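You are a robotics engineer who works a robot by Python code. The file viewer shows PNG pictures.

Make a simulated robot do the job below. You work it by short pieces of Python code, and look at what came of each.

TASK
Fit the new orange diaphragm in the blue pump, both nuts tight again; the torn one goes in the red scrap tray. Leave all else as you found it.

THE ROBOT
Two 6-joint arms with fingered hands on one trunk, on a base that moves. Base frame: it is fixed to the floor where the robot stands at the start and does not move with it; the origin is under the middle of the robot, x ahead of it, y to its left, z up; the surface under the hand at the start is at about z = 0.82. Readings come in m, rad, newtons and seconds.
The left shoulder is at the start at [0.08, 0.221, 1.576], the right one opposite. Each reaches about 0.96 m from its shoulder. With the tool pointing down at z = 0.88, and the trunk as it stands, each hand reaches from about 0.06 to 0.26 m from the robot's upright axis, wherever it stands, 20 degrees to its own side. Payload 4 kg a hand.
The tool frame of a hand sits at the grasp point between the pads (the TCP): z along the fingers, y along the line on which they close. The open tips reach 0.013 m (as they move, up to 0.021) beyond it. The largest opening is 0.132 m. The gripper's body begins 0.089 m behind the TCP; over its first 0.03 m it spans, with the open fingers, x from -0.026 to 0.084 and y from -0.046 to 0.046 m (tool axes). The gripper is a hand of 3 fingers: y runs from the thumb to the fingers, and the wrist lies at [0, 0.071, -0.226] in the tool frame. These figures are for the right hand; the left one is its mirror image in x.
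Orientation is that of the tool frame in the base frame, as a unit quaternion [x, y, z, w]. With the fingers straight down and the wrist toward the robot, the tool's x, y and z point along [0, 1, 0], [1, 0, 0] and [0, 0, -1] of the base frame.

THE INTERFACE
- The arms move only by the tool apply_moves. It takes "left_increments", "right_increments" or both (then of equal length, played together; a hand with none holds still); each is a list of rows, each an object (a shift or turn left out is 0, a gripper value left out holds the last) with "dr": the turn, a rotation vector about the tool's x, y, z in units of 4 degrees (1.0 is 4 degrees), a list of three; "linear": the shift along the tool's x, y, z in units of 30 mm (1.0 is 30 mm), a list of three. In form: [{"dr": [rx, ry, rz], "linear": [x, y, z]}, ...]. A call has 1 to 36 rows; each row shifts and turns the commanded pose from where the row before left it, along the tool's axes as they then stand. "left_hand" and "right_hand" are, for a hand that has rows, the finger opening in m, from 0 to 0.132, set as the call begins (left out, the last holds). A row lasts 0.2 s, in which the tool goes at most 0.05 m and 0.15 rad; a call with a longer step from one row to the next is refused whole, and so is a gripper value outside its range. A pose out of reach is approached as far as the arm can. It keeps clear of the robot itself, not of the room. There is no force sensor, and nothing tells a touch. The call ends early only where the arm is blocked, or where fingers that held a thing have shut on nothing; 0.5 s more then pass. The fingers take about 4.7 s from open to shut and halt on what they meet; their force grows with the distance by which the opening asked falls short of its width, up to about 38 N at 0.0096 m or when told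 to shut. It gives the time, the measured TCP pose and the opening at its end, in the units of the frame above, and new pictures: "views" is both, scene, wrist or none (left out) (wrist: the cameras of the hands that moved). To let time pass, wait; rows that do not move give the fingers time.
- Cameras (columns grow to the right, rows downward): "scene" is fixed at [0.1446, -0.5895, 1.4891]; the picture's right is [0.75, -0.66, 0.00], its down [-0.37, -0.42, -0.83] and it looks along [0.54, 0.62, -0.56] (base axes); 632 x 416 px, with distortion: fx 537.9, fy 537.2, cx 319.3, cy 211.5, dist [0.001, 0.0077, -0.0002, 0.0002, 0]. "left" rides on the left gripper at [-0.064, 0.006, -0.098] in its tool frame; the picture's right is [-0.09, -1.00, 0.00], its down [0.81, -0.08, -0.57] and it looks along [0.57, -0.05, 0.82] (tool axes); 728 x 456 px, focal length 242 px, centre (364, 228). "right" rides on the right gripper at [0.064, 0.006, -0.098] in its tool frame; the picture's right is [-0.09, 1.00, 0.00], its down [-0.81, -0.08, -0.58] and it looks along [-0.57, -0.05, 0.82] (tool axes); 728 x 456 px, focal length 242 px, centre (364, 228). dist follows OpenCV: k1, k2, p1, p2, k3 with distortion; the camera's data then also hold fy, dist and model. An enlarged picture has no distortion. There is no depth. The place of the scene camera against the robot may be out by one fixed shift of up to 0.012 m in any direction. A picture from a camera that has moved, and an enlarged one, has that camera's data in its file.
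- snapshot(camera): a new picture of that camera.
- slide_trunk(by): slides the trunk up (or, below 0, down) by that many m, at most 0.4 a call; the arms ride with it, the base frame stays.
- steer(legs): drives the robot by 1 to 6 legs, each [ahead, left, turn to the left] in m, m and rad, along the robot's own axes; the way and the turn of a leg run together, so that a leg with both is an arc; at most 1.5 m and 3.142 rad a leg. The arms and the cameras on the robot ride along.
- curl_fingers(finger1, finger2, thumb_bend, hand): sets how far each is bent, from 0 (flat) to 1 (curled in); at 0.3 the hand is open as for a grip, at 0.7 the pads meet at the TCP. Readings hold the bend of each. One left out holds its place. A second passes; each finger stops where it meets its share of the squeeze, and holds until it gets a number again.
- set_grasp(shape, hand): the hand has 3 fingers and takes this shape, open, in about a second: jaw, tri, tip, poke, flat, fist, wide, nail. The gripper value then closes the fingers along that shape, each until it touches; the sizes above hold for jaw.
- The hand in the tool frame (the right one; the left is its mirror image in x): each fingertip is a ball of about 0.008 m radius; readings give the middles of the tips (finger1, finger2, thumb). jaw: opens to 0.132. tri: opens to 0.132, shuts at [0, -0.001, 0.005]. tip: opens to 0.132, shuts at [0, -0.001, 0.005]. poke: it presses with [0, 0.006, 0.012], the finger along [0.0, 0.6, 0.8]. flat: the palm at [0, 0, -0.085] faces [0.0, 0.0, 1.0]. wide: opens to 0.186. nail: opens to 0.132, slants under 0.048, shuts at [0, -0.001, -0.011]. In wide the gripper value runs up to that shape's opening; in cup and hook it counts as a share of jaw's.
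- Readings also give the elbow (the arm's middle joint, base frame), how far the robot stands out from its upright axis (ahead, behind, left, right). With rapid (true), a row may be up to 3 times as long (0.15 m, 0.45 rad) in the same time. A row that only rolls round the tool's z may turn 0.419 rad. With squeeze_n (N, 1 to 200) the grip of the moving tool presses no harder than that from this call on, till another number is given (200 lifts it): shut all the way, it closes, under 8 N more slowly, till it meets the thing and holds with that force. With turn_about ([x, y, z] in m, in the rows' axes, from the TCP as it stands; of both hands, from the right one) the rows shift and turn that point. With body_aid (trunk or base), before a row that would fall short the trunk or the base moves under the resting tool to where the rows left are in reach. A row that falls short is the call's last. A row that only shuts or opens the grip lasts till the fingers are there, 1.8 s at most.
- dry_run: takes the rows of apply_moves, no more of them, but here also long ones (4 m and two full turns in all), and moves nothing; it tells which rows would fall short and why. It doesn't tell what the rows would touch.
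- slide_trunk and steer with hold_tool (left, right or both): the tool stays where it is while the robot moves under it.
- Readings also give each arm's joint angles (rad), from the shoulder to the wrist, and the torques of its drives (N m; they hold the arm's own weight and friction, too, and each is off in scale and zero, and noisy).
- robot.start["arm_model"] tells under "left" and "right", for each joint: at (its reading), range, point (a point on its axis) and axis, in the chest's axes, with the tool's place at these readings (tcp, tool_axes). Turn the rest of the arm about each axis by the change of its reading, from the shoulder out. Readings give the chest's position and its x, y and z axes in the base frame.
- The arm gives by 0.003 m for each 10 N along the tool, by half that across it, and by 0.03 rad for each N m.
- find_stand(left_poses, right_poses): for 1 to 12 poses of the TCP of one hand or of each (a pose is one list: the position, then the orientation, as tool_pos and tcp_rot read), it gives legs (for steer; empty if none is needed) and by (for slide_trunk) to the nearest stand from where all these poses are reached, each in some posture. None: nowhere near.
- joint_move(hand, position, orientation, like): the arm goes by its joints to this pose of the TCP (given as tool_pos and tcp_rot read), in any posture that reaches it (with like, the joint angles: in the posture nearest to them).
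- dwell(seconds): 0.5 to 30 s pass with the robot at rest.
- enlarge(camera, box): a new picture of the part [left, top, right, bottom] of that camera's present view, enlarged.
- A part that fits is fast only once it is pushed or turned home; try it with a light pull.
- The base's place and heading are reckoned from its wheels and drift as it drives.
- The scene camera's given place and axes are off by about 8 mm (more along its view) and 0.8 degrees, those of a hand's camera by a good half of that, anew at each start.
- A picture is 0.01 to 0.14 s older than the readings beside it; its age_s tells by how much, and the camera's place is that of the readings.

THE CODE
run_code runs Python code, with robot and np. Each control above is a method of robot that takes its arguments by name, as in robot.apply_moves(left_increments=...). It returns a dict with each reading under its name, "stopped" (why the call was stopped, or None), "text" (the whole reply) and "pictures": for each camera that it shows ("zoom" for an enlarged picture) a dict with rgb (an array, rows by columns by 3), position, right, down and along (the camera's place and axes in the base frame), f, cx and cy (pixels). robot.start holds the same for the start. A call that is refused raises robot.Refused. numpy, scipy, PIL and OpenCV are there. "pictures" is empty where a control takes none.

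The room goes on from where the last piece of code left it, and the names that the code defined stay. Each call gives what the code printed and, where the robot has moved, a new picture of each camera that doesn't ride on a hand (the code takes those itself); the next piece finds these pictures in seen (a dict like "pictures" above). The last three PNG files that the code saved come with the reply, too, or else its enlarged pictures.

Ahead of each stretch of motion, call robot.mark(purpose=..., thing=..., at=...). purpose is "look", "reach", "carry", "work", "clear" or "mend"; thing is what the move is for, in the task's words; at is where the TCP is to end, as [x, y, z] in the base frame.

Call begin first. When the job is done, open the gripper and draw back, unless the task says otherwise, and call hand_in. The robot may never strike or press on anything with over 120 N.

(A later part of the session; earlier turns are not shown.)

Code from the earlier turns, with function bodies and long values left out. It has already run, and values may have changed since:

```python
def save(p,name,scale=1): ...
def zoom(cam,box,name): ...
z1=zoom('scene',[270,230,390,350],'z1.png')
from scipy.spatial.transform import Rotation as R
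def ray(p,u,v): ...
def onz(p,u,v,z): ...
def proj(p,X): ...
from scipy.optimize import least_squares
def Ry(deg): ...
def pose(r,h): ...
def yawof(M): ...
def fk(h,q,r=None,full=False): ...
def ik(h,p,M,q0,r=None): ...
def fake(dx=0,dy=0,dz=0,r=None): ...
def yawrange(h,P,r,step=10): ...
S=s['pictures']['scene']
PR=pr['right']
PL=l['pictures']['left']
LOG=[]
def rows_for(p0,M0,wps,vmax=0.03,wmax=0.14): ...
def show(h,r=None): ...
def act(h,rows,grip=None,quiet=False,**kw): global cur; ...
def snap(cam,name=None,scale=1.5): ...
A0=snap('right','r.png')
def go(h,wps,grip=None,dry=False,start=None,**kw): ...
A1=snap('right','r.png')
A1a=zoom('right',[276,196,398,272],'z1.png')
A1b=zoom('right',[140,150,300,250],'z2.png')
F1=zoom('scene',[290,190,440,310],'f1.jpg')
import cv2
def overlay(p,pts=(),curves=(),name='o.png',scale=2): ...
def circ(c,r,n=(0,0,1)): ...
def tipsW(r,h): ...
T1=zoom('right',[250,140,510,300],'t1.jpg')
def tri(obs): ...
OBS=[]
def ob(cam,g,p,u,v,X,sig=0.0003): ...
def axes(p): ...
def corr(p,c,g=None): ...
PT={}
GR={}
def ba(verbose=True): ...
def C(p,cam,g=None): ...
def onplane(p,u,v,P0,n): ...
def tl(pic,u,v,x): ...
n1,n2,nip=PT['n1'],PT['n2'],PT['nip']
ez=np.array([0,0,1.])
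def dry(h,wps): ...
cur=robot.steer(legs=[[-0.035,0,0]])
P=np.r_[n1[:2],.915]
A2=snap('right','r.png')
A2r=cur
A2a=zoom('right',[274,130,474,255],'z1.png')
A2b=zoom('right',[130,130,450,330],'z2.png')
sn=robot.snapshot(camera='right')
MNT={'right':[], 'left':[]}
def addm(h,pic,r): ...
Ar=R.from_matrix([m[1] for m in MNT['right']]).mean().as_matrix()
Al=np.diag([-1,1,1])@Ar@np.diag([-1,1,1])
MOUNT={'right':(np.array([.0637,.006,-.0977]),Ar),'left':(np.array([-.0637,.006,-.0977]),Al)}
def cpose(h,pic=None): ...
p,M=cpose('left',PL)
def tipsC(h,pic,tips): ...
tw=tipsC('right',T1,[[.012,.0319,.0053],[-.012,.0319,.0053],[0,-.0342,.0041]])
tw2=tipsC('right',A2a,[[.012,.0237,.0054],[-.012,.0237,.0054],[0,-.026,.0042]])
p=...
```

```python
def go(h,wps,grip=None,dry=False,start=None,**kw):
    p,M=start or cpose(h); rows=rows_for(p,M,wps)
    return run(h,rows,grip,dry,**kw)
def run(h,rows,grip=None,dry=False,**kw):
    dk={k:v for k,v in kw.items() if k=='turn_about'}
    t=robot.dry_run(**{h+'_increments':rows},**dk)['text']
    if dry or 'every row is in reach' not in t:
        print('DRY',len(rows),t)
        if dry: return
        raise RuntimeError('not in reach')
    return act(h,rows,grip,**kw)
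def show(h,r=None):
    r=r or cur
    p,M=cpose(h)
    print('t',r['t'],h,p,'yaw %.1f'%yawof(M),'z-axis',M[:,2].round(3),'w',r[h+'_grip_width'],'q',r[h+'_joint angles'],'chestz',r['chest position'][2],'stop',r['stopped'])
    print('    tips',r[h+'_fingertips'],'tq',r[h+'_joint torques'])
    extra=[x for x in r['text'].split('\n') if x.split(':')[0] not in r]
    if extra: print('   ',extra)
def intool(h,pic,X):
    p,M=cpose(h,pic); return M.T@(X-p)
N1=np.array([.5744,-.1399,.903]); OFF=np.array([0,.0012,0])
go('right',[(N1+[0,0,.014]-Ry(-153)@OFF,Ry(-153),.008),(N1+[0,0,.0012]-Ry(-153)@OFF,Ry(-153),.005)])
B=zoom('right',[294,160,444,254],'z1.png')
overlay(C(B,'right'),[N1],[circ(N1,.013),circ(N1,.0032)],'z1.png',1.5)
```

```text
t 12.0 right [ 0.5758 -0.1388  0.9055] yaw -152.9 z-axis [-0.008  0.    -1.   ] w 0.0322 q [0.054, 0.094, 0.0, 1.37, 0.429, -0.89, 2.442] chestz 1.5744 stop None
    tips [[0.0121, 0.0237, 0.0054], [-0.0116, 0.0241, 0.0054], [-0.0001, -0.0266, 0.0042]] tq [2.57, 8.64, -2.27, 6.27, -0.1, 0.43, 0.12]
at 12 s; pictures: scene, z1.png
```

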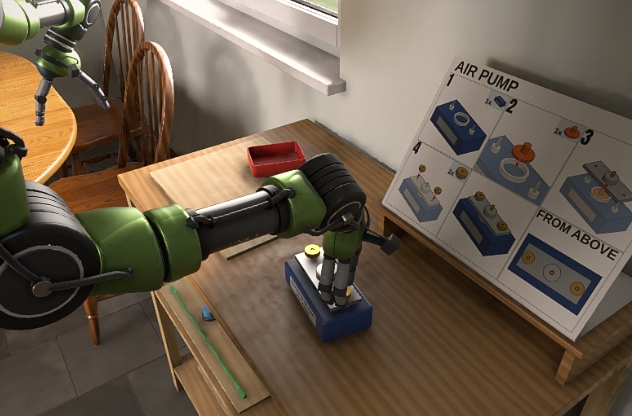

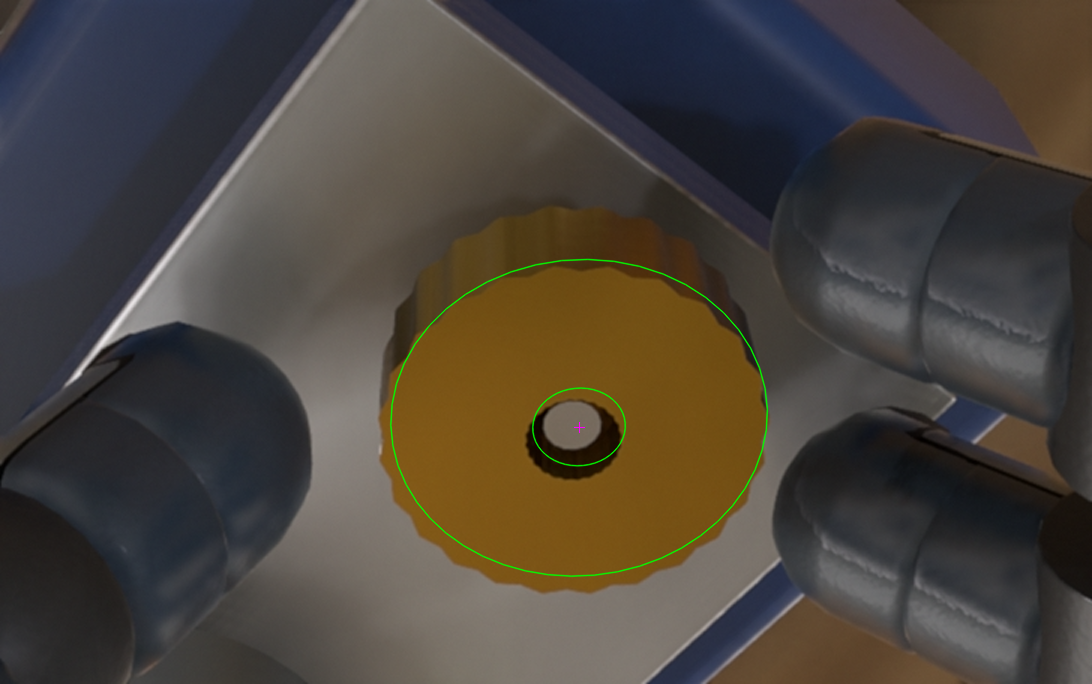

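```python
from scipy.ndimage import map_coordinates, gaussian_filter1d
def projN(p,X):
    d=X-p['position']; a=d@p['along']
    return p['cx']+p['f']*(d@p['right'])/a, p['cy']+p.get('fy',p['f'])*(d@p['down'])/a
def samp(p,X):
    u,v=projN(p,X); im=np.asarray(p['rgb']).astype(float)
    return np.stack([map_coordinates(im[...,k],[v-.5,u-.5],order=1,mode='nearest') for k in range(3)],-1)
def fitc(xy,fs=.0001):
    s=least_squares(lambda c:np.hypot(xy[:,0]-c[0],xy[:,1]-c[1])-c[2],[*xy.mean(0),np.std(xy[:,0])*1.4],loss='soft_l1',f_scale=fs,x_scale=.001); return s.x
def nutfit(q,guess,Rn=None):
    z=guess[2]; c=np.array(guess,float)
    # coarse: centroid of the non-gold blob enclosed by gold
    g=np.arange(-.009,.009,.0001); X=np.stack(np.meshgrid(g+c[0],g+c[1],[z]),-1)[:,:,0]
    I=samp(q,X); gold=(I[...,0]-I[...,2]); m=(gold<.6*np.median(gold)).astype(np.uint8)
    m=cv2.morphologyEx(m,cv2.MORPH_CLOSE,np.ones((9,9)))
    n,lab,st,ce=cv2.connectedComponentsWithStats(m)
    ks=[k for k in range(1,n) if st[k,4]>600]; k=min(ks,key=lambda k:np.hypot(*(ce[k]-90)))
    c[:2]+=-.009+ce[k]*.0001
    th=np.linspace(0,2*np.pi,240,endpoint=False); D=np.c_[np.cos(th),np.sin(th),0*th]
    for it in range(3):
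        rr=np.arange(.0022,.0050,.00002); I=samp(q,c+D[:,None]*rr[None,:,None])
        ref=I[:,-12:].mean(1,keepdims=True); df=np.linalg.norm(I-ref,axis=-1)
        e=np.array([rr[np.where(d>28)[0][-1]] if (d>28).any() else np.nan for d in df]); ok=~np.isnan(e)
        f=fitc(c[:2]+D[ok,:2]*e[ok,None]); c[:2]=f[:2]
    a=c-q['position']; a0=np.arctan2(a[1],a[0]); th=a0+np.radians(np.arange(-75,75,.5)); D=np.c_[np.cos(th),np.sin(th),0*th]
    rr=np.arange(.0115,.0155,.00002); I=samp(q,c+D[:,None]*rr[None,:,None]); gd=I[...,0]-I[...,2]
    e=rr[np.argmin(gaussian_filter1d(gd,4,axis=1,order=1),1)]; ok=abs(e-np.median(e))<.0005; ro=e[ok].mean()
    if Rn: c=q['position']+a*Rn/ro
    return c,ro,f[2],ok.mean()
for pic,g,G in ((A1a,'A1',PT['n1']),(A1b,'A1',PT['n2']),(A2a,'A2',PT['n1']),(B,None,N1)):
    c,ro,rh,ok=nutfit(C(pic,'right',g),G); print(c,'ro %.5f rh %.5f ok %.2f'%(ro,rh,ok),intool('right',pic,c))
```

```text
[ 0.5736 -0.1396  0.903 ] ro 0.01335 rh 0.00330 ok 1.00 [-0.0446 -0.0275  0.0479]
[ 0.606  -0.0293  0.9029] ro 0.01338 rh 0.00334 ok 1.00 [-0.0005 -0.1336  0.0479]
[ 0.5738 -0.1397  0.903 ] ro 0.01326 rh 0.00333 ok 1.00 [ 0.0021 -0.0048  0.0238]
[ 0.5743 -0.1387  0.903 ] ro 0.01336 rh 0.00335 ok 1.00 [-0.0008  0.0013  0.0025]
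at 12 s; pictures: none, as the robot has not moved
```

```python
RN=.01334
def row(lin=(0,0,0),dr=(0,0,0)): return {'linear':(np.array(lin)/.03).tolist(),'dr':(np.array(dr)/4).tolist()}
def turnrows(deg,dz=0,step=8.5,off=None,lead=(0,0,0)):
    """turn by deg about base +z (anticlockwise from above) round the point OFF of the tool, rising by dz"""
    off=OFF if off is None else np.array(off)
    n=int(np.ceil(abs(deg)/step)); a=-deg/n; Q=R.from_euler('z',a,degrees=True).as_matrix()
    return [row(off-Q@off+[0,0,-dz/n]+(np.array(lead) if i==0 else 0),[0,0,a]) for i in range(n)]
def look(G=None,name='z1.png',box=[294,160,444,254]):
    pic=zoom('right',box,name); p,M=cpose('right',pic)
    if G is None: G=p+M@(OFF+[0,0,.001])
    try:
        c,ro,rh,ok=nutfit(C(pic,'right'),G,RN); print('nut world',c,'tool',intool('right',pic,c),'ro %.5f ok %.2f'%(ro,ok))
    except Exception as e: print('nofit',e); c=None
    return pic,c
robot.mark(purpose='work',thing='near nut (unscrew)',at=[0.5745,-0.139,0.904])
run('right',[row([-.0008,0,.0013]),row(),row(),row()],grip=0.0,squeeze_n=25)
look(name='z1.png')
Sa=zoom('scene',[270,230,390,350],'a.jpg')
run('right',turnrows(25,0.0001))
look(name='z2.png')
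Sb=zoom('scene',[270,230,390,350],'z3.png')
```

```text
t 13.7 right [ 0.5759 -0.1391  0.9019] yaw -152.9 z-axis [-0.008 -0.001 -1.   ] w 0.0185 q [0.052, 0.096, 0.0, 1.363, 0.429, -0.883, 2.442] chestz 1.5744 stop None
    tips [[0.0119, 0.0159, 0.005], [-0.0115, 0.0158, 0.0053], [-0.0001, -0.0171, 0.003]] tq [1.86, 10.92, -1.97, 8.63, -0.2, 0.39, 0.13]
nut world [ 0.5749 -0.14    0.9018] tool [0.0003 0.0013 0.0001] ro 0.01346 ok 0.75
t 14.9 right [ 0.5748 -0.1384  0.9025] yaw -128.3 z-axis [-0.006 -0.001 -1.   ] w 0.0185 q [0.103, 0.152, 0.0, 1.292, 0.648, -1.119, 1.946] chestz 1.5744 stop None
    tips [[0.0119, 0.0159, 0.005], [-0.0115, 0.0158, 0.0053], [-0.0001, -0.0171, 0.003]] tq [2.04, 13.97, -1.69, 9.05, 0.28, 0.66, -0.1]
nut world [ 0.574  -0.1396  0.9022] tool [0.0001 0.0013 0.0002] ro 0.01344 ok 0.73
at 15 s; pictures: scene, z1.png, z2.png, z3.png
```

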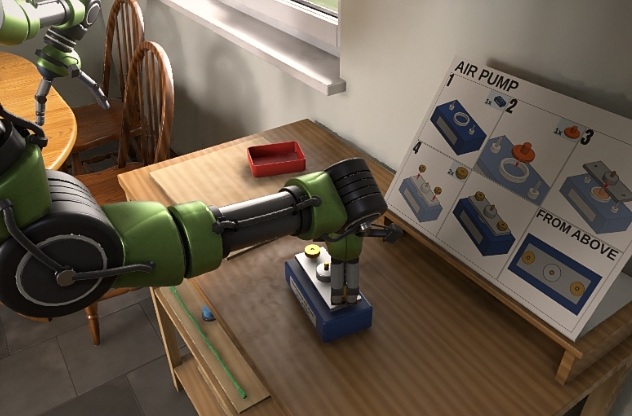

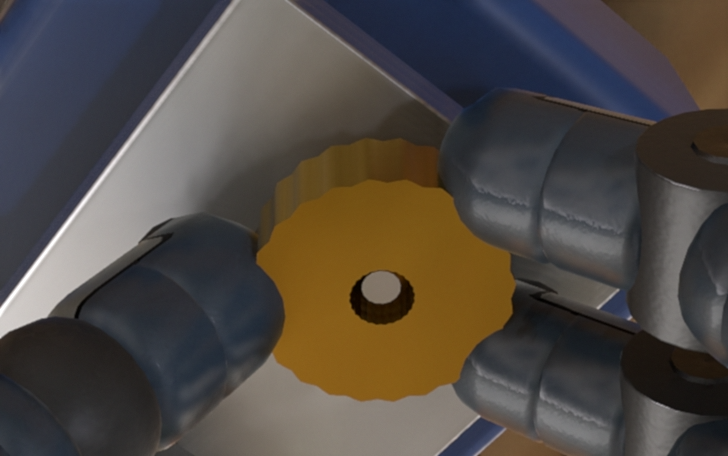

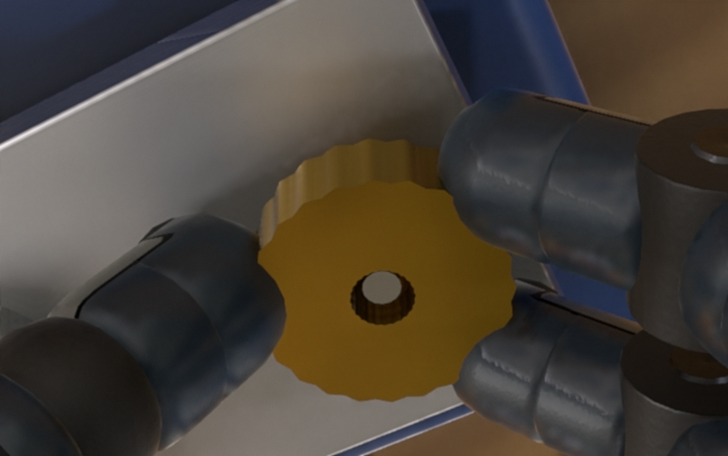

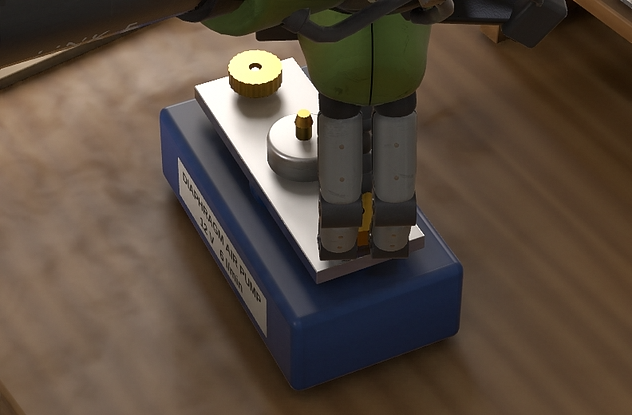

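```python
run('right',turnrows(300,0.0016))
pic,c=look(name='z1.png')
Sb=zoom('scene',[270,230,390,350],'z3.png')
W1=zoom('right',[200,100,540,312],'z2.png')
```

```text
t 22.6 right [ 0.5752 -0.1408  0.9027] yaw 171.9 z-axis [-0.007  0.004 -1.   ] w 0.0188 q [-0.047, 0.075, 0.0, 1.389, -0.166, -0.787, -2.875] chestz 1.5744 stop None
    tips [[0.0119, 0.0159, 0.005], [-0.0115, 0.0158, 0.0053], [-0.0001, -0.0171, 0.003]] tq [2.25, 12.78, -1.7, 9.75, -0.91, 1.56, 0.01]
nut world [ 0.5741 -0.1413  0.903 ] tool [ 0.0006  0.001  -0.0003] ro 0.01351 ok 0.73
at 23 s; pictures: scene, z1.png, z3.png, z2.png
```

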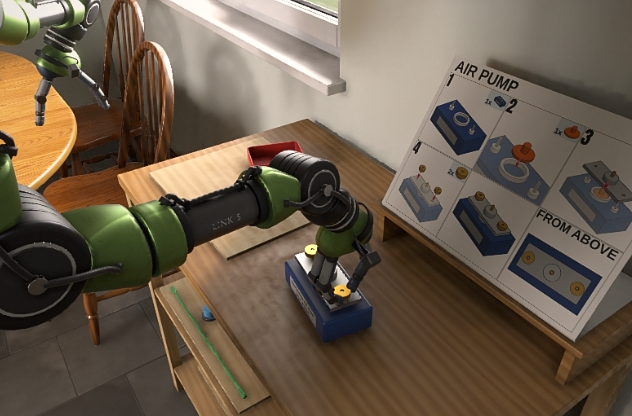

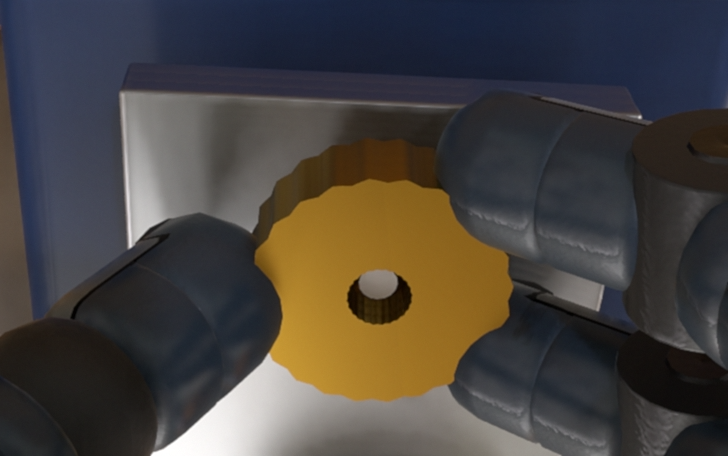

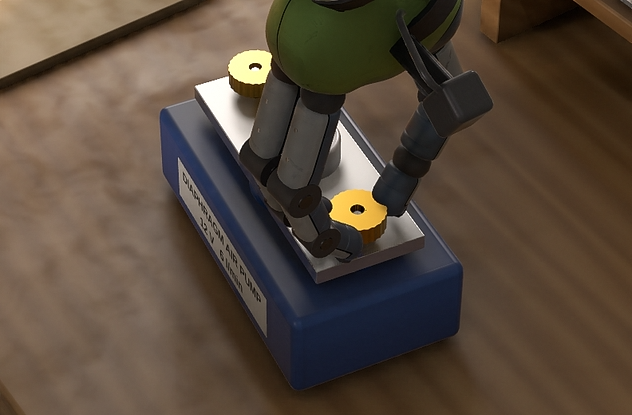

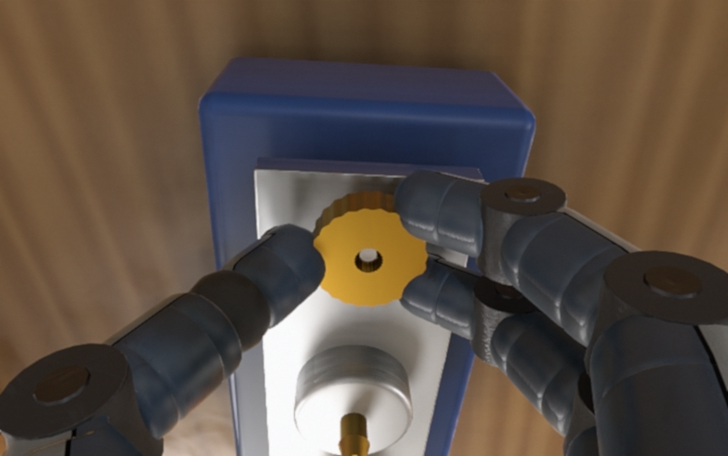

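```python
def studdepth(pic,c):
    """far edge of the stud's top, seen through the bore -> depth of stud top under nut top"""
    q=C(pic,'right'); a=c-q['position']; hz=np.hypot(a[0],a[1]); d=np.array([a[0],a[1],0])/hz
    rr=np.arange(-.0032,.0030,.00001); I=samp(q,c+d*rr[:,None])[:,2]
    g=gaussian_filter1d(I,6,order=1); k=np.argmin(g)
    return round((.0021-rr[k])*(-a[2])/hz,5),round(float(-g[k]),1)
print('start',studdepth(B,nutfit(C(B,'right'),N1,RN)[0]),'now',studdepth(pic,c))
run('right',[row([0,0,-.001])]*2)
pic,c=look(name='z1.png'); print(studdepth(pic,c))
Sb=zoom('scene',[270,230,390,350],'z3.png')
```

```text
start (np.float64(0.00204), 2.8) now (np.float64(0.0029), 2.5)
t 23.2 right [ 0.5751 -0.1408  0.903 ] yaw 171.9 z-axis [-0.006  0.004 -1.   ] w 0.0188 q [-0.047, 0.073, 0.0, 1.393, -0.166, -0.787, -2.875] chestz 1.5743 stop None
    tips [[0.0119, 0.0159, 0.005], [-0.0115, 0.0158, 0.0053], [-0.0001, -0.0171, 0.003]] tq [1.16, 12.96, -2.27, 10.04, -0.75, 1.3, 0.02]
nut world [ 0.5741 -0.1413  0.903 ] tool [ 0.0007  0.0009 -0.0001] ro 0.01348 ok 0.71
(np.float64(0.0029), 2.6)
at 23 s; pictures: scene, z1.png, z3.png
```

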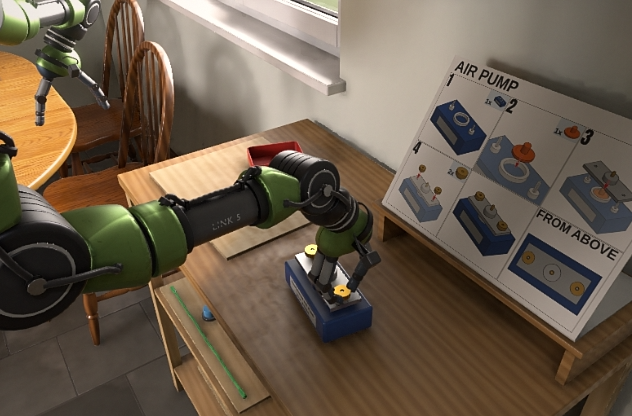

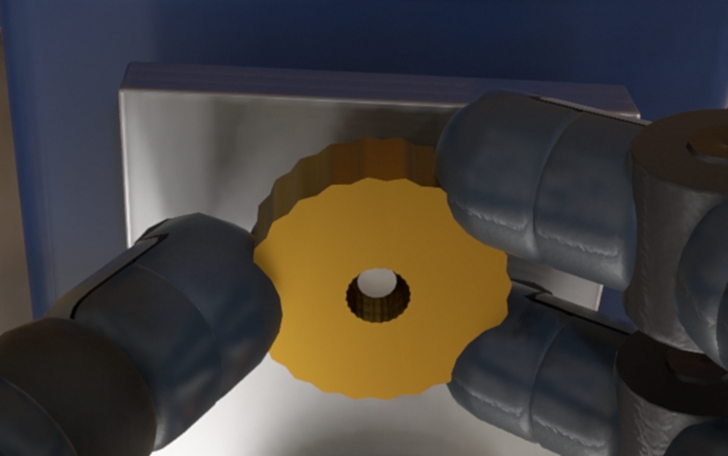

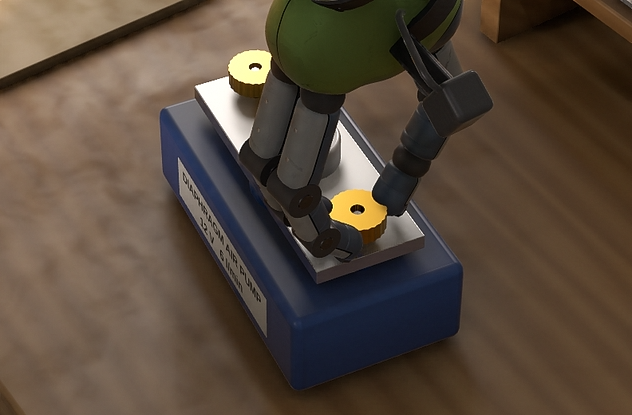

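```python
def back(deg,dz=0,step=13.6):
    n=int(np.ceil(abs(deg)/step))
    return [row(OFF/2),row(OFF/2+[0,0,-dz])]+[row(dr=[0,0,-deg/n])]*n+[row(-OFF)]
run('right',back(-326),grip=0.029)
pic,c=look(name='z1.png'); print(studdepth(pic,c))
Sb=zoom('scene',[270,230,390,350],'z3.png')
```

```text
t 30.3 right [ 0.5759 -0.1386  0.9051] yaw -154.2 z-axis [-0.004  0.005 -1.   ] w 0.0287 q [0.054, 0.091, 0.0, 1.379, 0.421, -0.88, 2.47] chestz 1.5744 stop None
    tips [[0.012, 0.0218, 0.0048], [-0.0123, 0.0224, 0.004], [0.0002, -0.0242, 0.0039]] tq [1.16, 10.08, -1.46, 7.22, -0.12, 0.31, 0.07]
nut world [ 0.5745 -0.1392  0.9023] tool [-0.0001  0.0015  0.0028] ro 0.01310 ok 1.00
(np.float64(0.00283), 2.6)
at 30 s; pictures: scene, z1.png, z3.png
```

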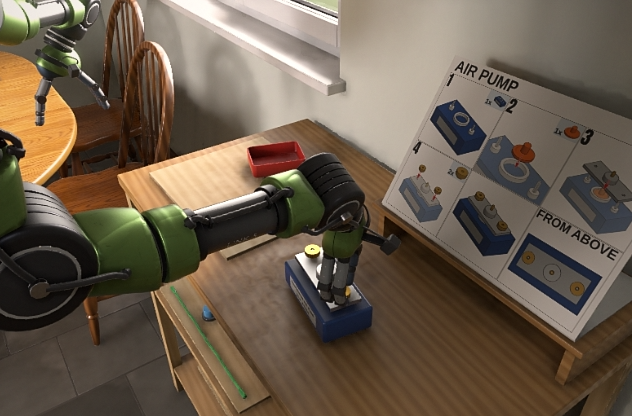

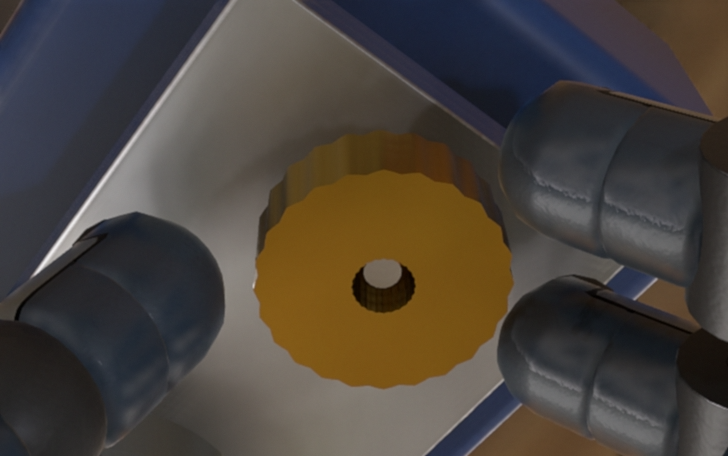

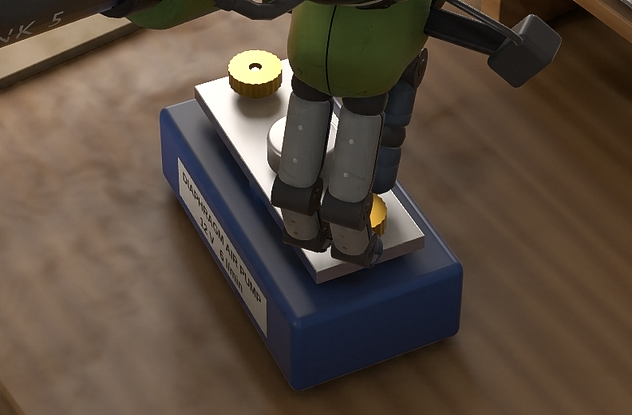

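```python
def addz(rows,dz,k):
    for r_ in rows[-k:]: r_['linear'][2]+=-dz/k/.03
    return rows
def stroke(deg,pic,c,pull=0.0025,sq=20,ztool=.0008):
    t=intool('right',pic,c); lead=t-OFF-[0,0,ztool]; print('lead',lead)
    assert np.linalg.norm(lead)<.006
    rows=addz(turnrows(deg,deg/360*.001),pull,10)
    k=max(0,len(rows)-36)
    run('right',[row(lead),row(),row()]+rows[:k],grip=0.0,squeeze_n=sq,quiet=True)
    run('right',rows[k:])
stroke(326,pic,c)
pic,c=look(name='z1.png'); print(studdepth(pic,c))
Sb=zoom('scene',[270,230,390,350],'z3.png')
```

```text
lead [-0.0001  0.0003  0.002 ]
t 39.8 right [ 0.577  -0.1399  0.9039] yaw 171.9 z-axis [-0.004  0.002 -1.   ] w 0.0195 q [-0.047, 0.07, 0.0, 1.401, -0.171, -0.791, -2.873] chestz 1.5764 stop None
    tips [[0.012, 0.0152, 0.0039], [-0.0126, 0.0169, 0.0043], [0.0002, -0.0171, 0.0035]] tq [0.49, 10.63, -2.25, 10.06, -0.07, 0.6, 0.21]
nut world [ 0.5757 -0.1396  0.9035] tool [-0.0001  0.0014  0.0004] ro 0.01342 ok 0.74
(np.float64(0.00376), 2.5)
at 40 s; pictures: scene, z1.png, z3.png
```

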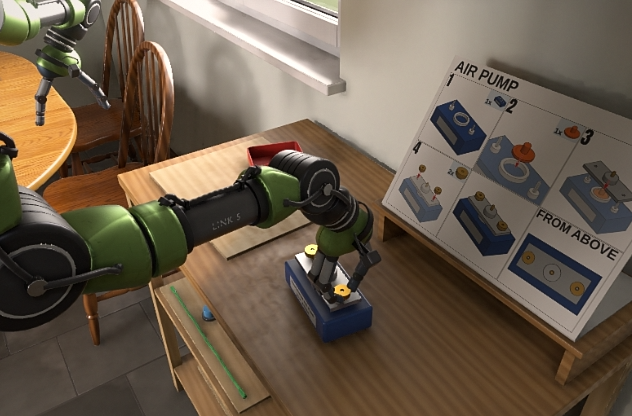

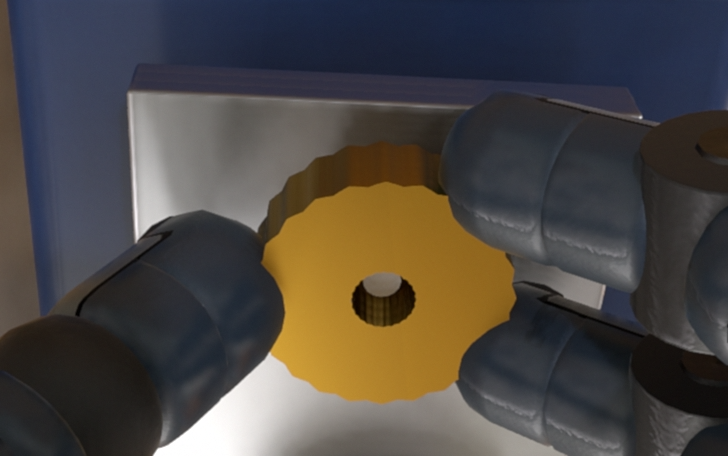

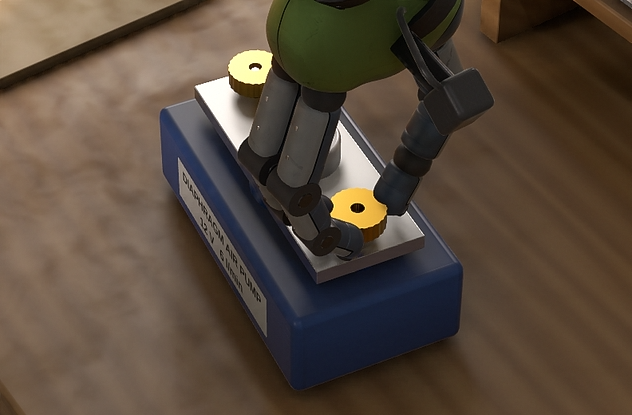

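```python
run('right',back(-326,dz=-.002),grip=0.029)
pic,c=look(name='z2.png'); print(studdepth(pic,c))
stroke(326,pic,c)
pic,c=look(name='z1.png'); print(studdepth(pic,c))
Sb=zoom('scene',[270,230,390,350],'z3.png')
```

```text
t 46.3 right [ 0.5764 -0.1395  0.9046] yaw -154.1 z-axis [-0.002  0.001 -1.   ] w 0.0289 q [0.052, 0.089, 0.0, 1.379, 0.419, -0.878, 2.468] chestz 1.5753 stop None
    tips [[0.0124, 0.0226, 0.0053], [-0.0126, 0.0233, 0.0047], [0.0002, -0.0242, 0.0038]] tq [1.2, 9.42, -2.23, 7.48, -0.19, 0.27, 0.16]
nut world [ 0.5752 -0.1403  0.9032] tool [0.0002 0.0015 0.0014] ro 0.01328 ok 1.00
(np.float64(0.00374), 2.5)
lead [0.0002 0.0003 0.0006]
t 56.5 right [ 0.576  -0.1401  0.9053] yaw 171.9 z-axis [-0.003 -0.001 -1.   ] w 0.0203 q [-0.047, 0.07, 0.0, 1.403, -0.171, -0.791, -2.876] chestz 1.5759 stop None
    tips [[0.0119, 0.0153, 0.005], [-0.0118, 0.0166, 0.0035], [0.0004, -0.0175, 0.0034]] tq [1.13, 9.25, -1.66, 9.06, 0.02, 0.52, 0.31]
nut world [ 0.5744 -0.1393  0.9045] tool [-0.0006  0.0016  0.0009] ro 0.01336 ok 0.75
(np.float64(0.00471), 1.9)
at 57 s; pictures: scene, z2.png, z1.png, z3.png
```

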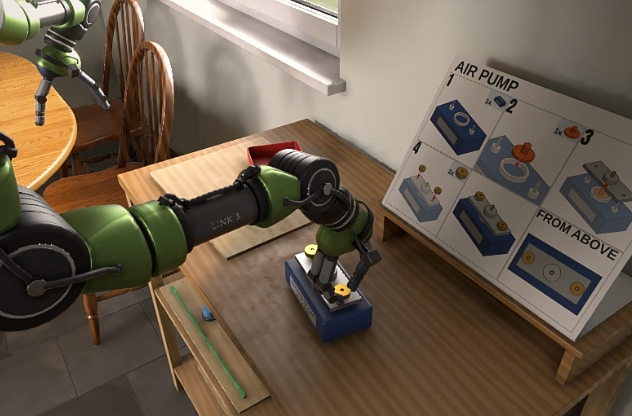

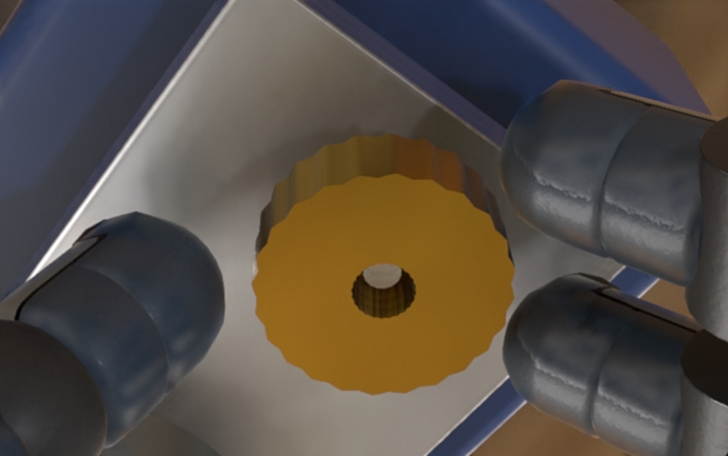

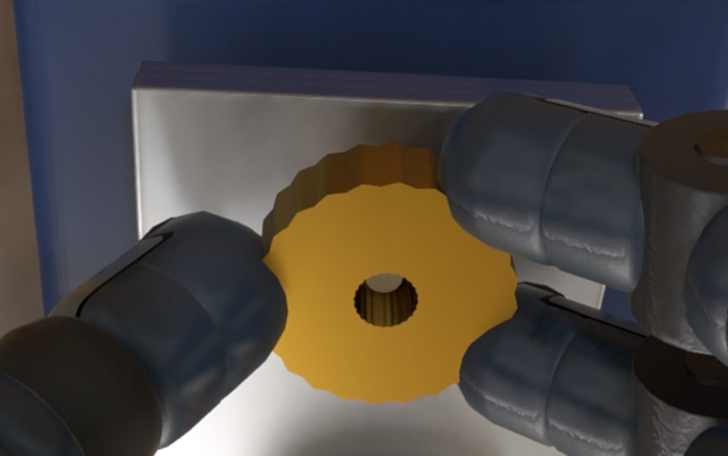

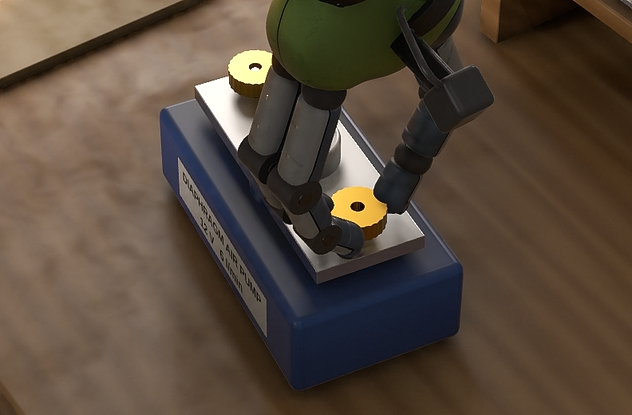

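```python
run('right',back(-326,dz=-.002),grip=0.029)
pic,c=look(name='z2.png'); print(studdepth(pic,c))
stroke(326,pic,c,pull=.003)
pic,c=look(name='z1.png'); print(studdepth(pic,c))
Sb=zoom('scene',[270,230,390,350],'z3.png')
```

```text
t 63.0 right [ 0.5754 -0.1394  0.9056] yaw -154.0 z-axis [-0.003  0.006 -1.   ] w 0.0304 q [0.056, 0.089, 0.0, 1.377, 0.426, -0.881, 2.459] chestz 1.5749 stop None
    tips [[0.0121, 0.0221, 0.0045], [-0.0124, 0.0214, 0.0046], [0.0, -0.0246, 0.0041]] tq [0.36, 8.81, -1.89, 7.07, -0.25, 0.37, 0.14]
nut world [ 0.5744 -0.1393  0.9053] tool [-0.0005  0.0009  0.0003] ro 0.01343 ok 1.00
(np.float64(0.00458), 2.1)
lead [-0.0005 -0.0003 -0.0005]
t 73.2 right [ 0.5754 -0.1406  0.9058] yaw 172.1 z-axis [-0.005 -0.004 -1.   ] w 0.0211 q [-0.049, 0.07, 0.0, 1.405, -0.173, -0.794, -2.878] chestz 1.5752 stop None
    tips [[0.0123, 0.016, 0.0057], [-0.0117, 0.0171, 0.004], [-0.0005, -0.0165, 0.0025]] tq [-0.71, 12.49, -1.53, 9.46, 0.17, 0.81, 0.38]
nut world [ 0.5741 -0.1395  0.9054] tool [-0.0009  0.0015  0.0004] ro 0.01342 ok 0.75
(np.float64(0.00557), 1.3)
at 73 s; pictures: scene, z2.png, z1.png, z3.png
```

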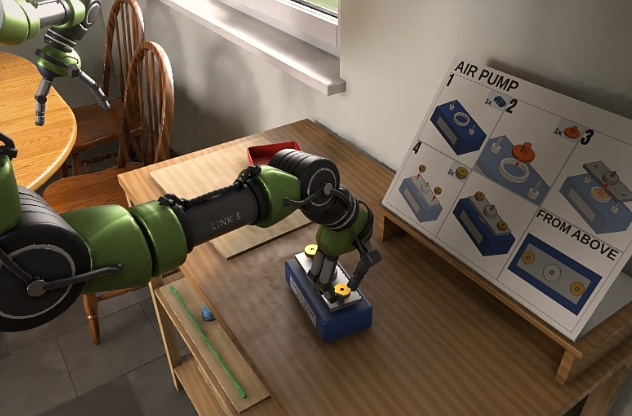

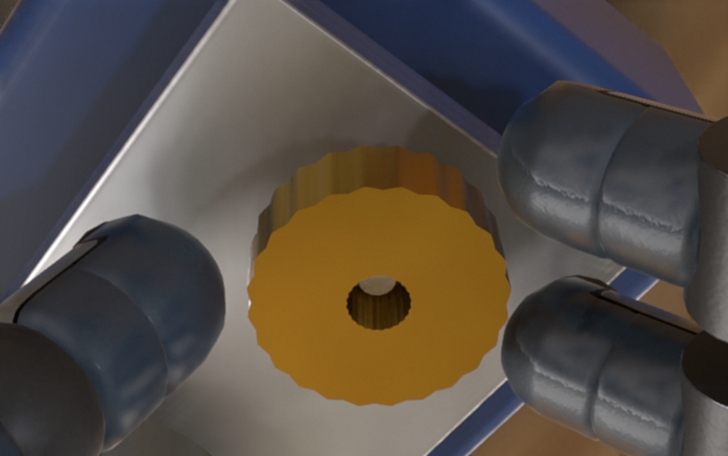

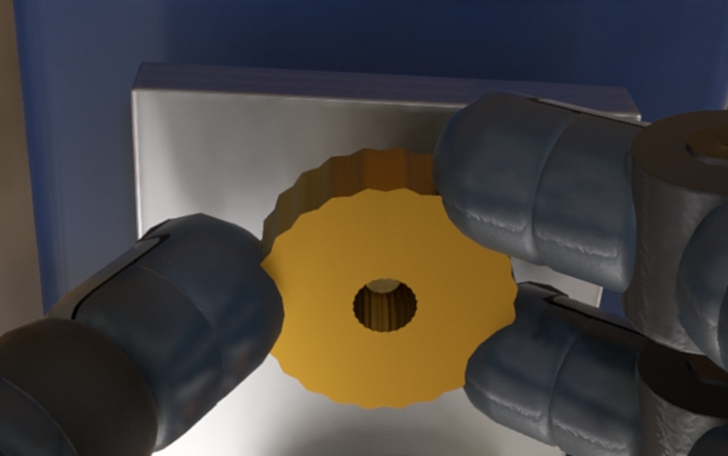

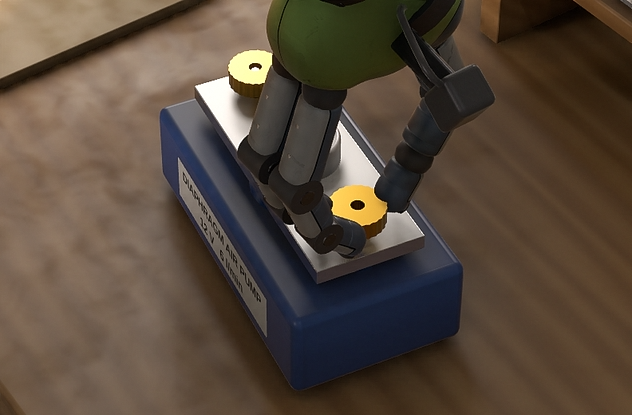

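```python
def sceneh(xy,zg,name='z3.png'):
    """height of nut top on the stud axis xy, from its bore in the scene camera"""
    u,v=proj(C(S,'scene'),np.r_[xy,.903]); u=int(round(u));v=int(round(v))
    pic=zoom('scene',[u-52,v-34,u+53,v+35],name); return holez(pic,xy,zg)
def holez(pic,xy,zg):
    q=C(pic,'scene'); u,v=proj(q,np.r_[xy,zg]); im=np.asarray(pic['rgb']).astype(float)
    k=int(q['f']/.85*.009); sub=im[int(v)-k:int(v)+k,int(u)-k:int(u)+k]; g=sub[...,0]-sub[...,2]
    m=(g<.5*np.percentile(g,70)).astype(np.uint8); n,lab,st,ce=cv2.connectedComponentsWithStats(m)
    ks=[i for i in range(1,n) if st[i,4]>k*k*.12 and st[i,0]>0 and st[i,1]>0 and st[i,0]+st[i,2]<2*k and st[i,1]+st[i,3]<2*k]
    if not ks: return None
    i=min(ks,key=lambda i:np.hypot(*(ce[i]-k))); uu,vv=ce[i]+[int(u)-k+.5,int(v)-k+.5]
    o,d=ray(q,uu,vv); t=((xy-o[:2])@d[:2])/(d[:2]@d[:2]); X=o+t*d
    return round(float(X[2]),5),round(float(np.cross(np.r_[d[:2],0]/np.linalg.norm(d[:2]),np.r_[X[:2]-xy,0])[2]),5)
XY1=PT['n1'][:2].copy(); XY2=PT['n2'][:2].copy()
print('tight refs',holez(F1,XY1,.903),holez(F1,XY2,.903),holez(z1,XY1,.903),holez(z1,XY2,.903),'far now',sceneh(XY2,.903),'near now',sceneh(XY1,.906))
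run('right',back(-326,dz=-.002),grip=0.029)
pic,c=look(name='z2.png'); print(studdepth(pic,c))
stroke(326,pic,c,pull=.003)
pic,c=look(name='z1.png'); print(studdepth(pic,c),sceneh(XY1,c[2]+.001))
```

```text
tight refs (0.90281, 0.00014) None (0.90279, 0.00015) None far now None near now None
t 79.7 right [ 0.5752 -0.1389  0.9071] yaw -153.5 z-axis [-0.005 -0.001 -1.   ] w 0.0279 q [0.052, 0.091, 0.0, 1.381, 0.419, -0.888, 2.459] chestz 1.5756 stop None
    tips [[0.0121, 0.02, 0.0049], [-0.0121, 0.0212, 0.0042], [0.0, -0.0203, 0.0023]] tq [1.12, 9.08, -2.04, 6.45, -0.34, 0.35, 0.18]
nut world [ 0.5742 -0.1388  0.9065] tool [-0.0005  0.0008  0.0007] ro 0.01338 ok 1.00
(np.float64(0.00539), 1.7)
lead [-0.0005 -0.0004 -0.0001]
t 90.3 right [ 0.5748 -0.1393  0.9103] yaw 172.3 z-axis [-0.002 -0.005 -1.   ] w 0.0208 q [-0.052, 0.066, 0.0, 1.419, -0.171, -0.805, -2.882] chestz 1.5763 stop None
    tips [[0.0125, 0.0158, 0.0051], [-0.0113, 0.0145, 0.0051], [-0.0006, -0.018, 0.0031]] tq [1.63, 8.78, -1.45, 7.58, -0.4, 0.43, 0.19]
nut world [ 0.5746 -0.1396  0.9098] tool [0.0003 0.0002 0.0005] ro 0.01340 ok 0.72
(np.float64(0.00802), 0.3) None
at 90 s; pictures: scene, z2.png, z1.png, z3.png
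```

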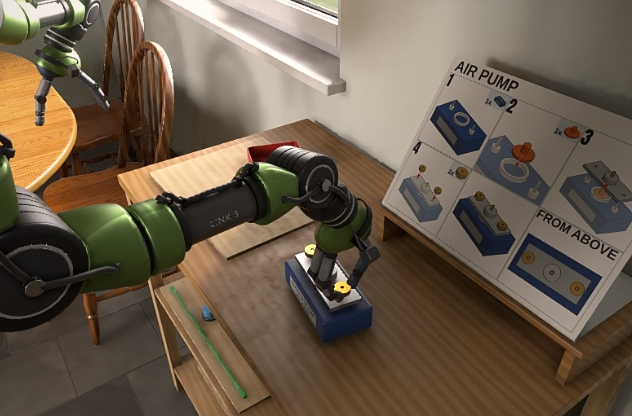

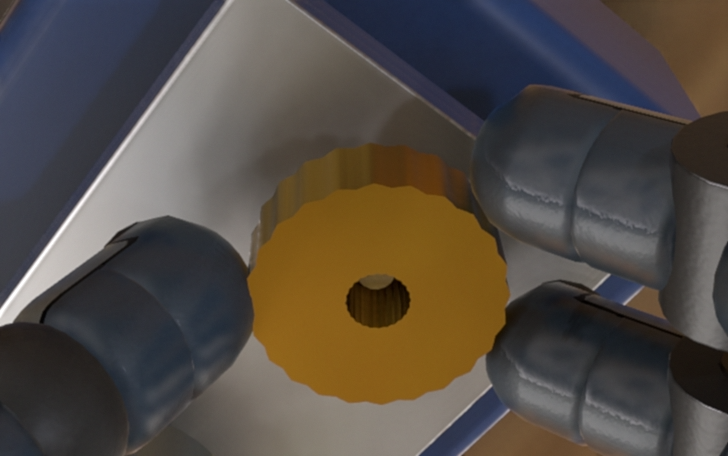

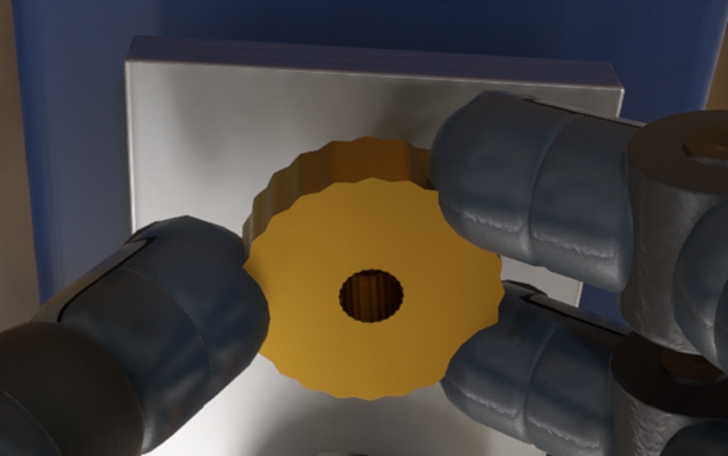

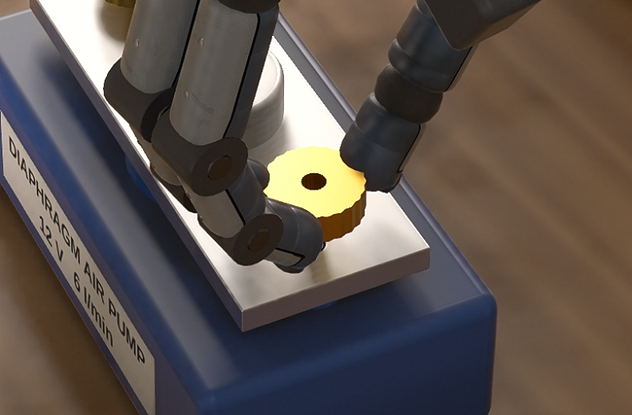

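```python
p,M=cpose('right'); FREE1=(p,M,intool('right',pic,c))
SP1=np.array([.535,-.235,.8378]); Y=Ry(172)
robot.mark(purpose='carry',thing='near nut',at=SP1.tolist())
go('right',[(p+[0,0,.010],M,.003),(p+[0,0,.020],Y,.01),([.56,-.185,.928],Y,.025),([.54,-.228,.905],Y,.025),(SP1+[0,0,.03],Y,.02),(SP1+[0,0,.006],Y,.012),(SP1,Y,.003)])
pic,c=look(name='z1.png')
Sb=zoom('scene',[280,250,400,385],'z3.png')
W2=snap('right','z2.png',1.3)
```

```text
DRY 16 right hand would fall short: row 8, 9, 10 (row 8: joint 6 at its end (1 is at the shoulder); short by 0.02 m and 0.017 rad; another posture of the arm reaches the last pose; with body_aid the robot looks for a place from which the rows are in reach)
right fingertips at the last pose, as now bent (base frame): [[0.52, -0.243, 0.832], [0.523, -0.219, 0.832], [0.554, -0.236, 0.834]]
Traceback (most recent call last):
  File "code30", line 5, in <module>
    go('right',[(p+[0,0,.010],M,.003),(p+[0,0,.020],Y,.01),([.56,-.185,.928],Y,.025),([.54,-.228,.905],Y,.025),(SP1+[0,0,.03],Y,.02),(SP1+[0,0,.006],Y,.012),(SP1,Y,.003)])
    ~~^^^^^^^^^^^^^^^^^^^^^^^^^^^^^^^^^^^^^^^^^^^^^^^^^^^^^^^^^^^^^^^^^^^^^^^^^^^^^^^^^^^^^^^^^^^^^^^^^^^^^^^^^^^^^^^^^^^^^^^^^^^^^^^^^^^^^^^^^^^^^^^^^^^^^^^^^^^^^^^^^^^^^
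  File "code20", line 4, in go
    return run(h,rows,grip,dry,**kw)
  File "code20", line 11, in run
    raise RuntimeError('not in reach')
RuntimeError: not in reach
at 90 s; pictures: scene
```

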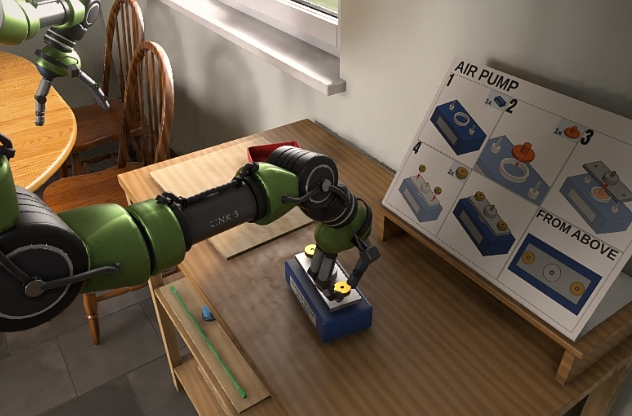

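```python
SP1=np.array([.535,-.24,.8378]); Y=Ry(112)
robot.mark(purpose='carry',thing='near nut',at=SP1.tolist())
go('right',[(p+[0,0,.010],M,.003),(p+[0,0,.020],Ry(164.5),.01),([.56,-.185,.928],Ry(142),.025),([.54,-.23,.905],Ry(120),.025),(SP1+[0,0,.03],Y,.02),(SP1+[0,0,.006],Y,.012),(SP1,Y,.003)])
pic,c=look(name='z1.png')
Sb=zoom('scene',[280,260,400,395],'z3.png')
W2=snap('right','z2.png',1.3)
```

```text
t 94.1 right [ 0.5365 -0.2409  0.8365] yaw 112.0 z-axis [-0.003  0.007 -1.   ] w 0.0204 q [0.066, 0.152, 0.0, 1.089, -0.731, -1.033, -1.696] chestz 1.5763 stop None
    tips [[0.0122, 0.015, 0.0041], [-0.0118, 0.0138, 0.005], [-0.0006, -0.0195, 0.0029]] tq [1.85, 10.07, -1.72, 6.27, -0.82, 0.04, 0.11]
nut world [ 0.5353 -0.2415  0.8368] tool [ 0.0014 -0.0001 -0.0003] ro 0.01351 ok 0.64
at 94 s; pictures: scene, z1.png, z3.png, z2.png
```

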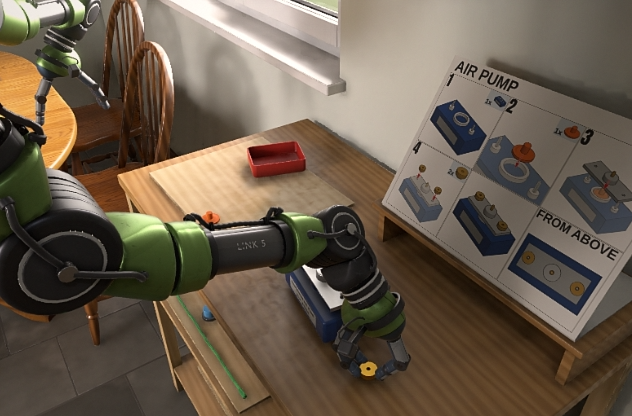

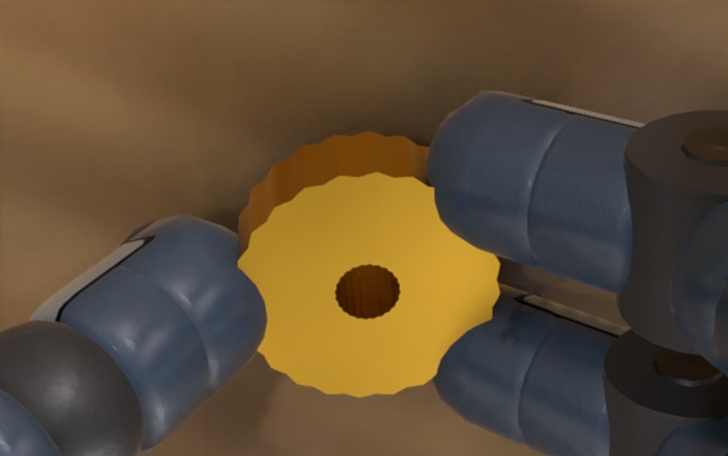

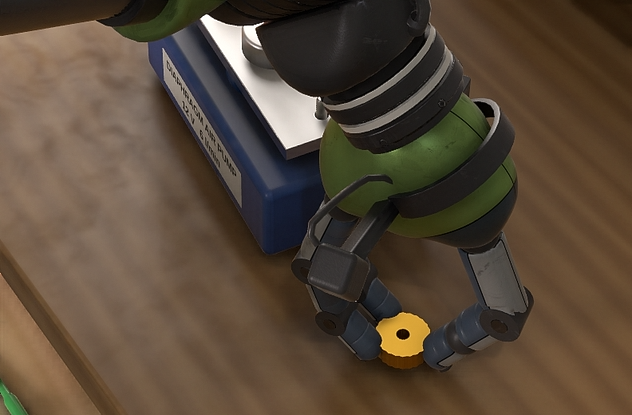

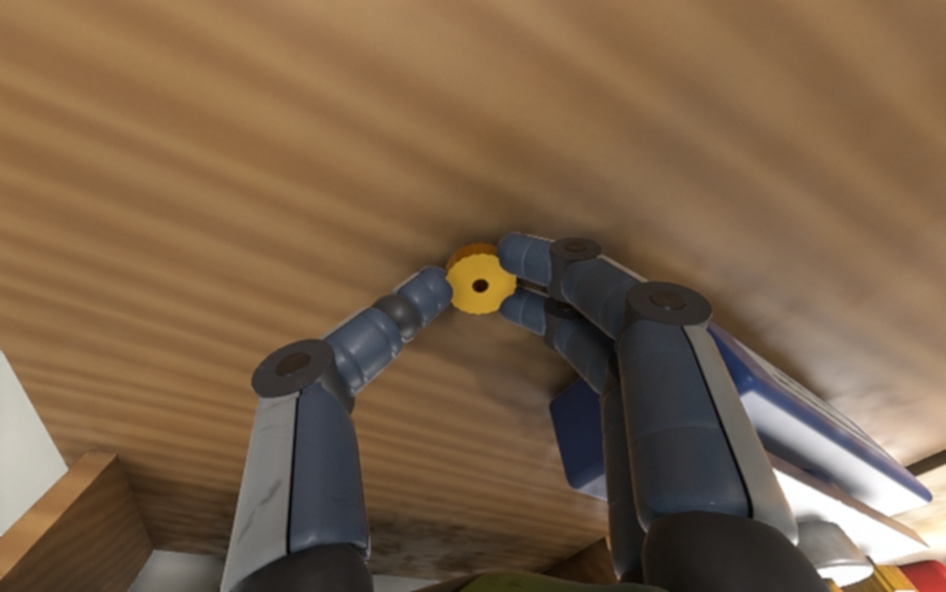

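```python
from scipy.ndimage import gaussian_filter
def planecorr(qa,qb,xr,yr,zs):
    out=[]
    for z in zs:
        X=np.stack(np.meshgrid(np.arange(*xr,.0005),np.arange(*yr,.0005),[z]),-1)[:,:,0]
        ims=[]
        for q in (qa,qb):
            g=np.log(samp(q,X)[...,:2].mean(-1)+5); g=gaussian_filter(g,1.5)-gaussian_filter(g,10); ims.append(g[10:-10,10:-10])
        out.append(np.corrcoef(ims[0].ravel(),ims[1].ravel())[0,1])
    k=int(np.argmax(out)); return round(zs[k],4),round(out[k],2)
zs=np.arange(.812,.832,.0005)
for nm,q in (('A2',C(A2,'right','A2')),('A1',C(A1,'right','A1')),('A0',C(A0,'right','A0')),('PR',C(PR,'right'))):
    print(nm,planecorr(C(W2,'right'),q,(.44,.505),(-.31,-.22),zs),planecorr(C(W2,'right'),q,(.50,.60),(-.40,-.34),zs))
```

```text
A2 (np.float64(0.8205), np.float64(0.61)) (np.float64(0.812), np.float64(0.03))
A1 (np.float64(0.824), np.float64(0.12)) (np.float64(0.812), np.float64(0.2))
A0 (np.float64(0.823), np.float64(0.82)) (np.float64(0.8215), np.float64(0.42))
PR (np.float64(0.826), np.float64(0.82)) (np.float64(0.8235), np.float64(0.96))
at 94 s; pictures: none, as the robot has not moved
```

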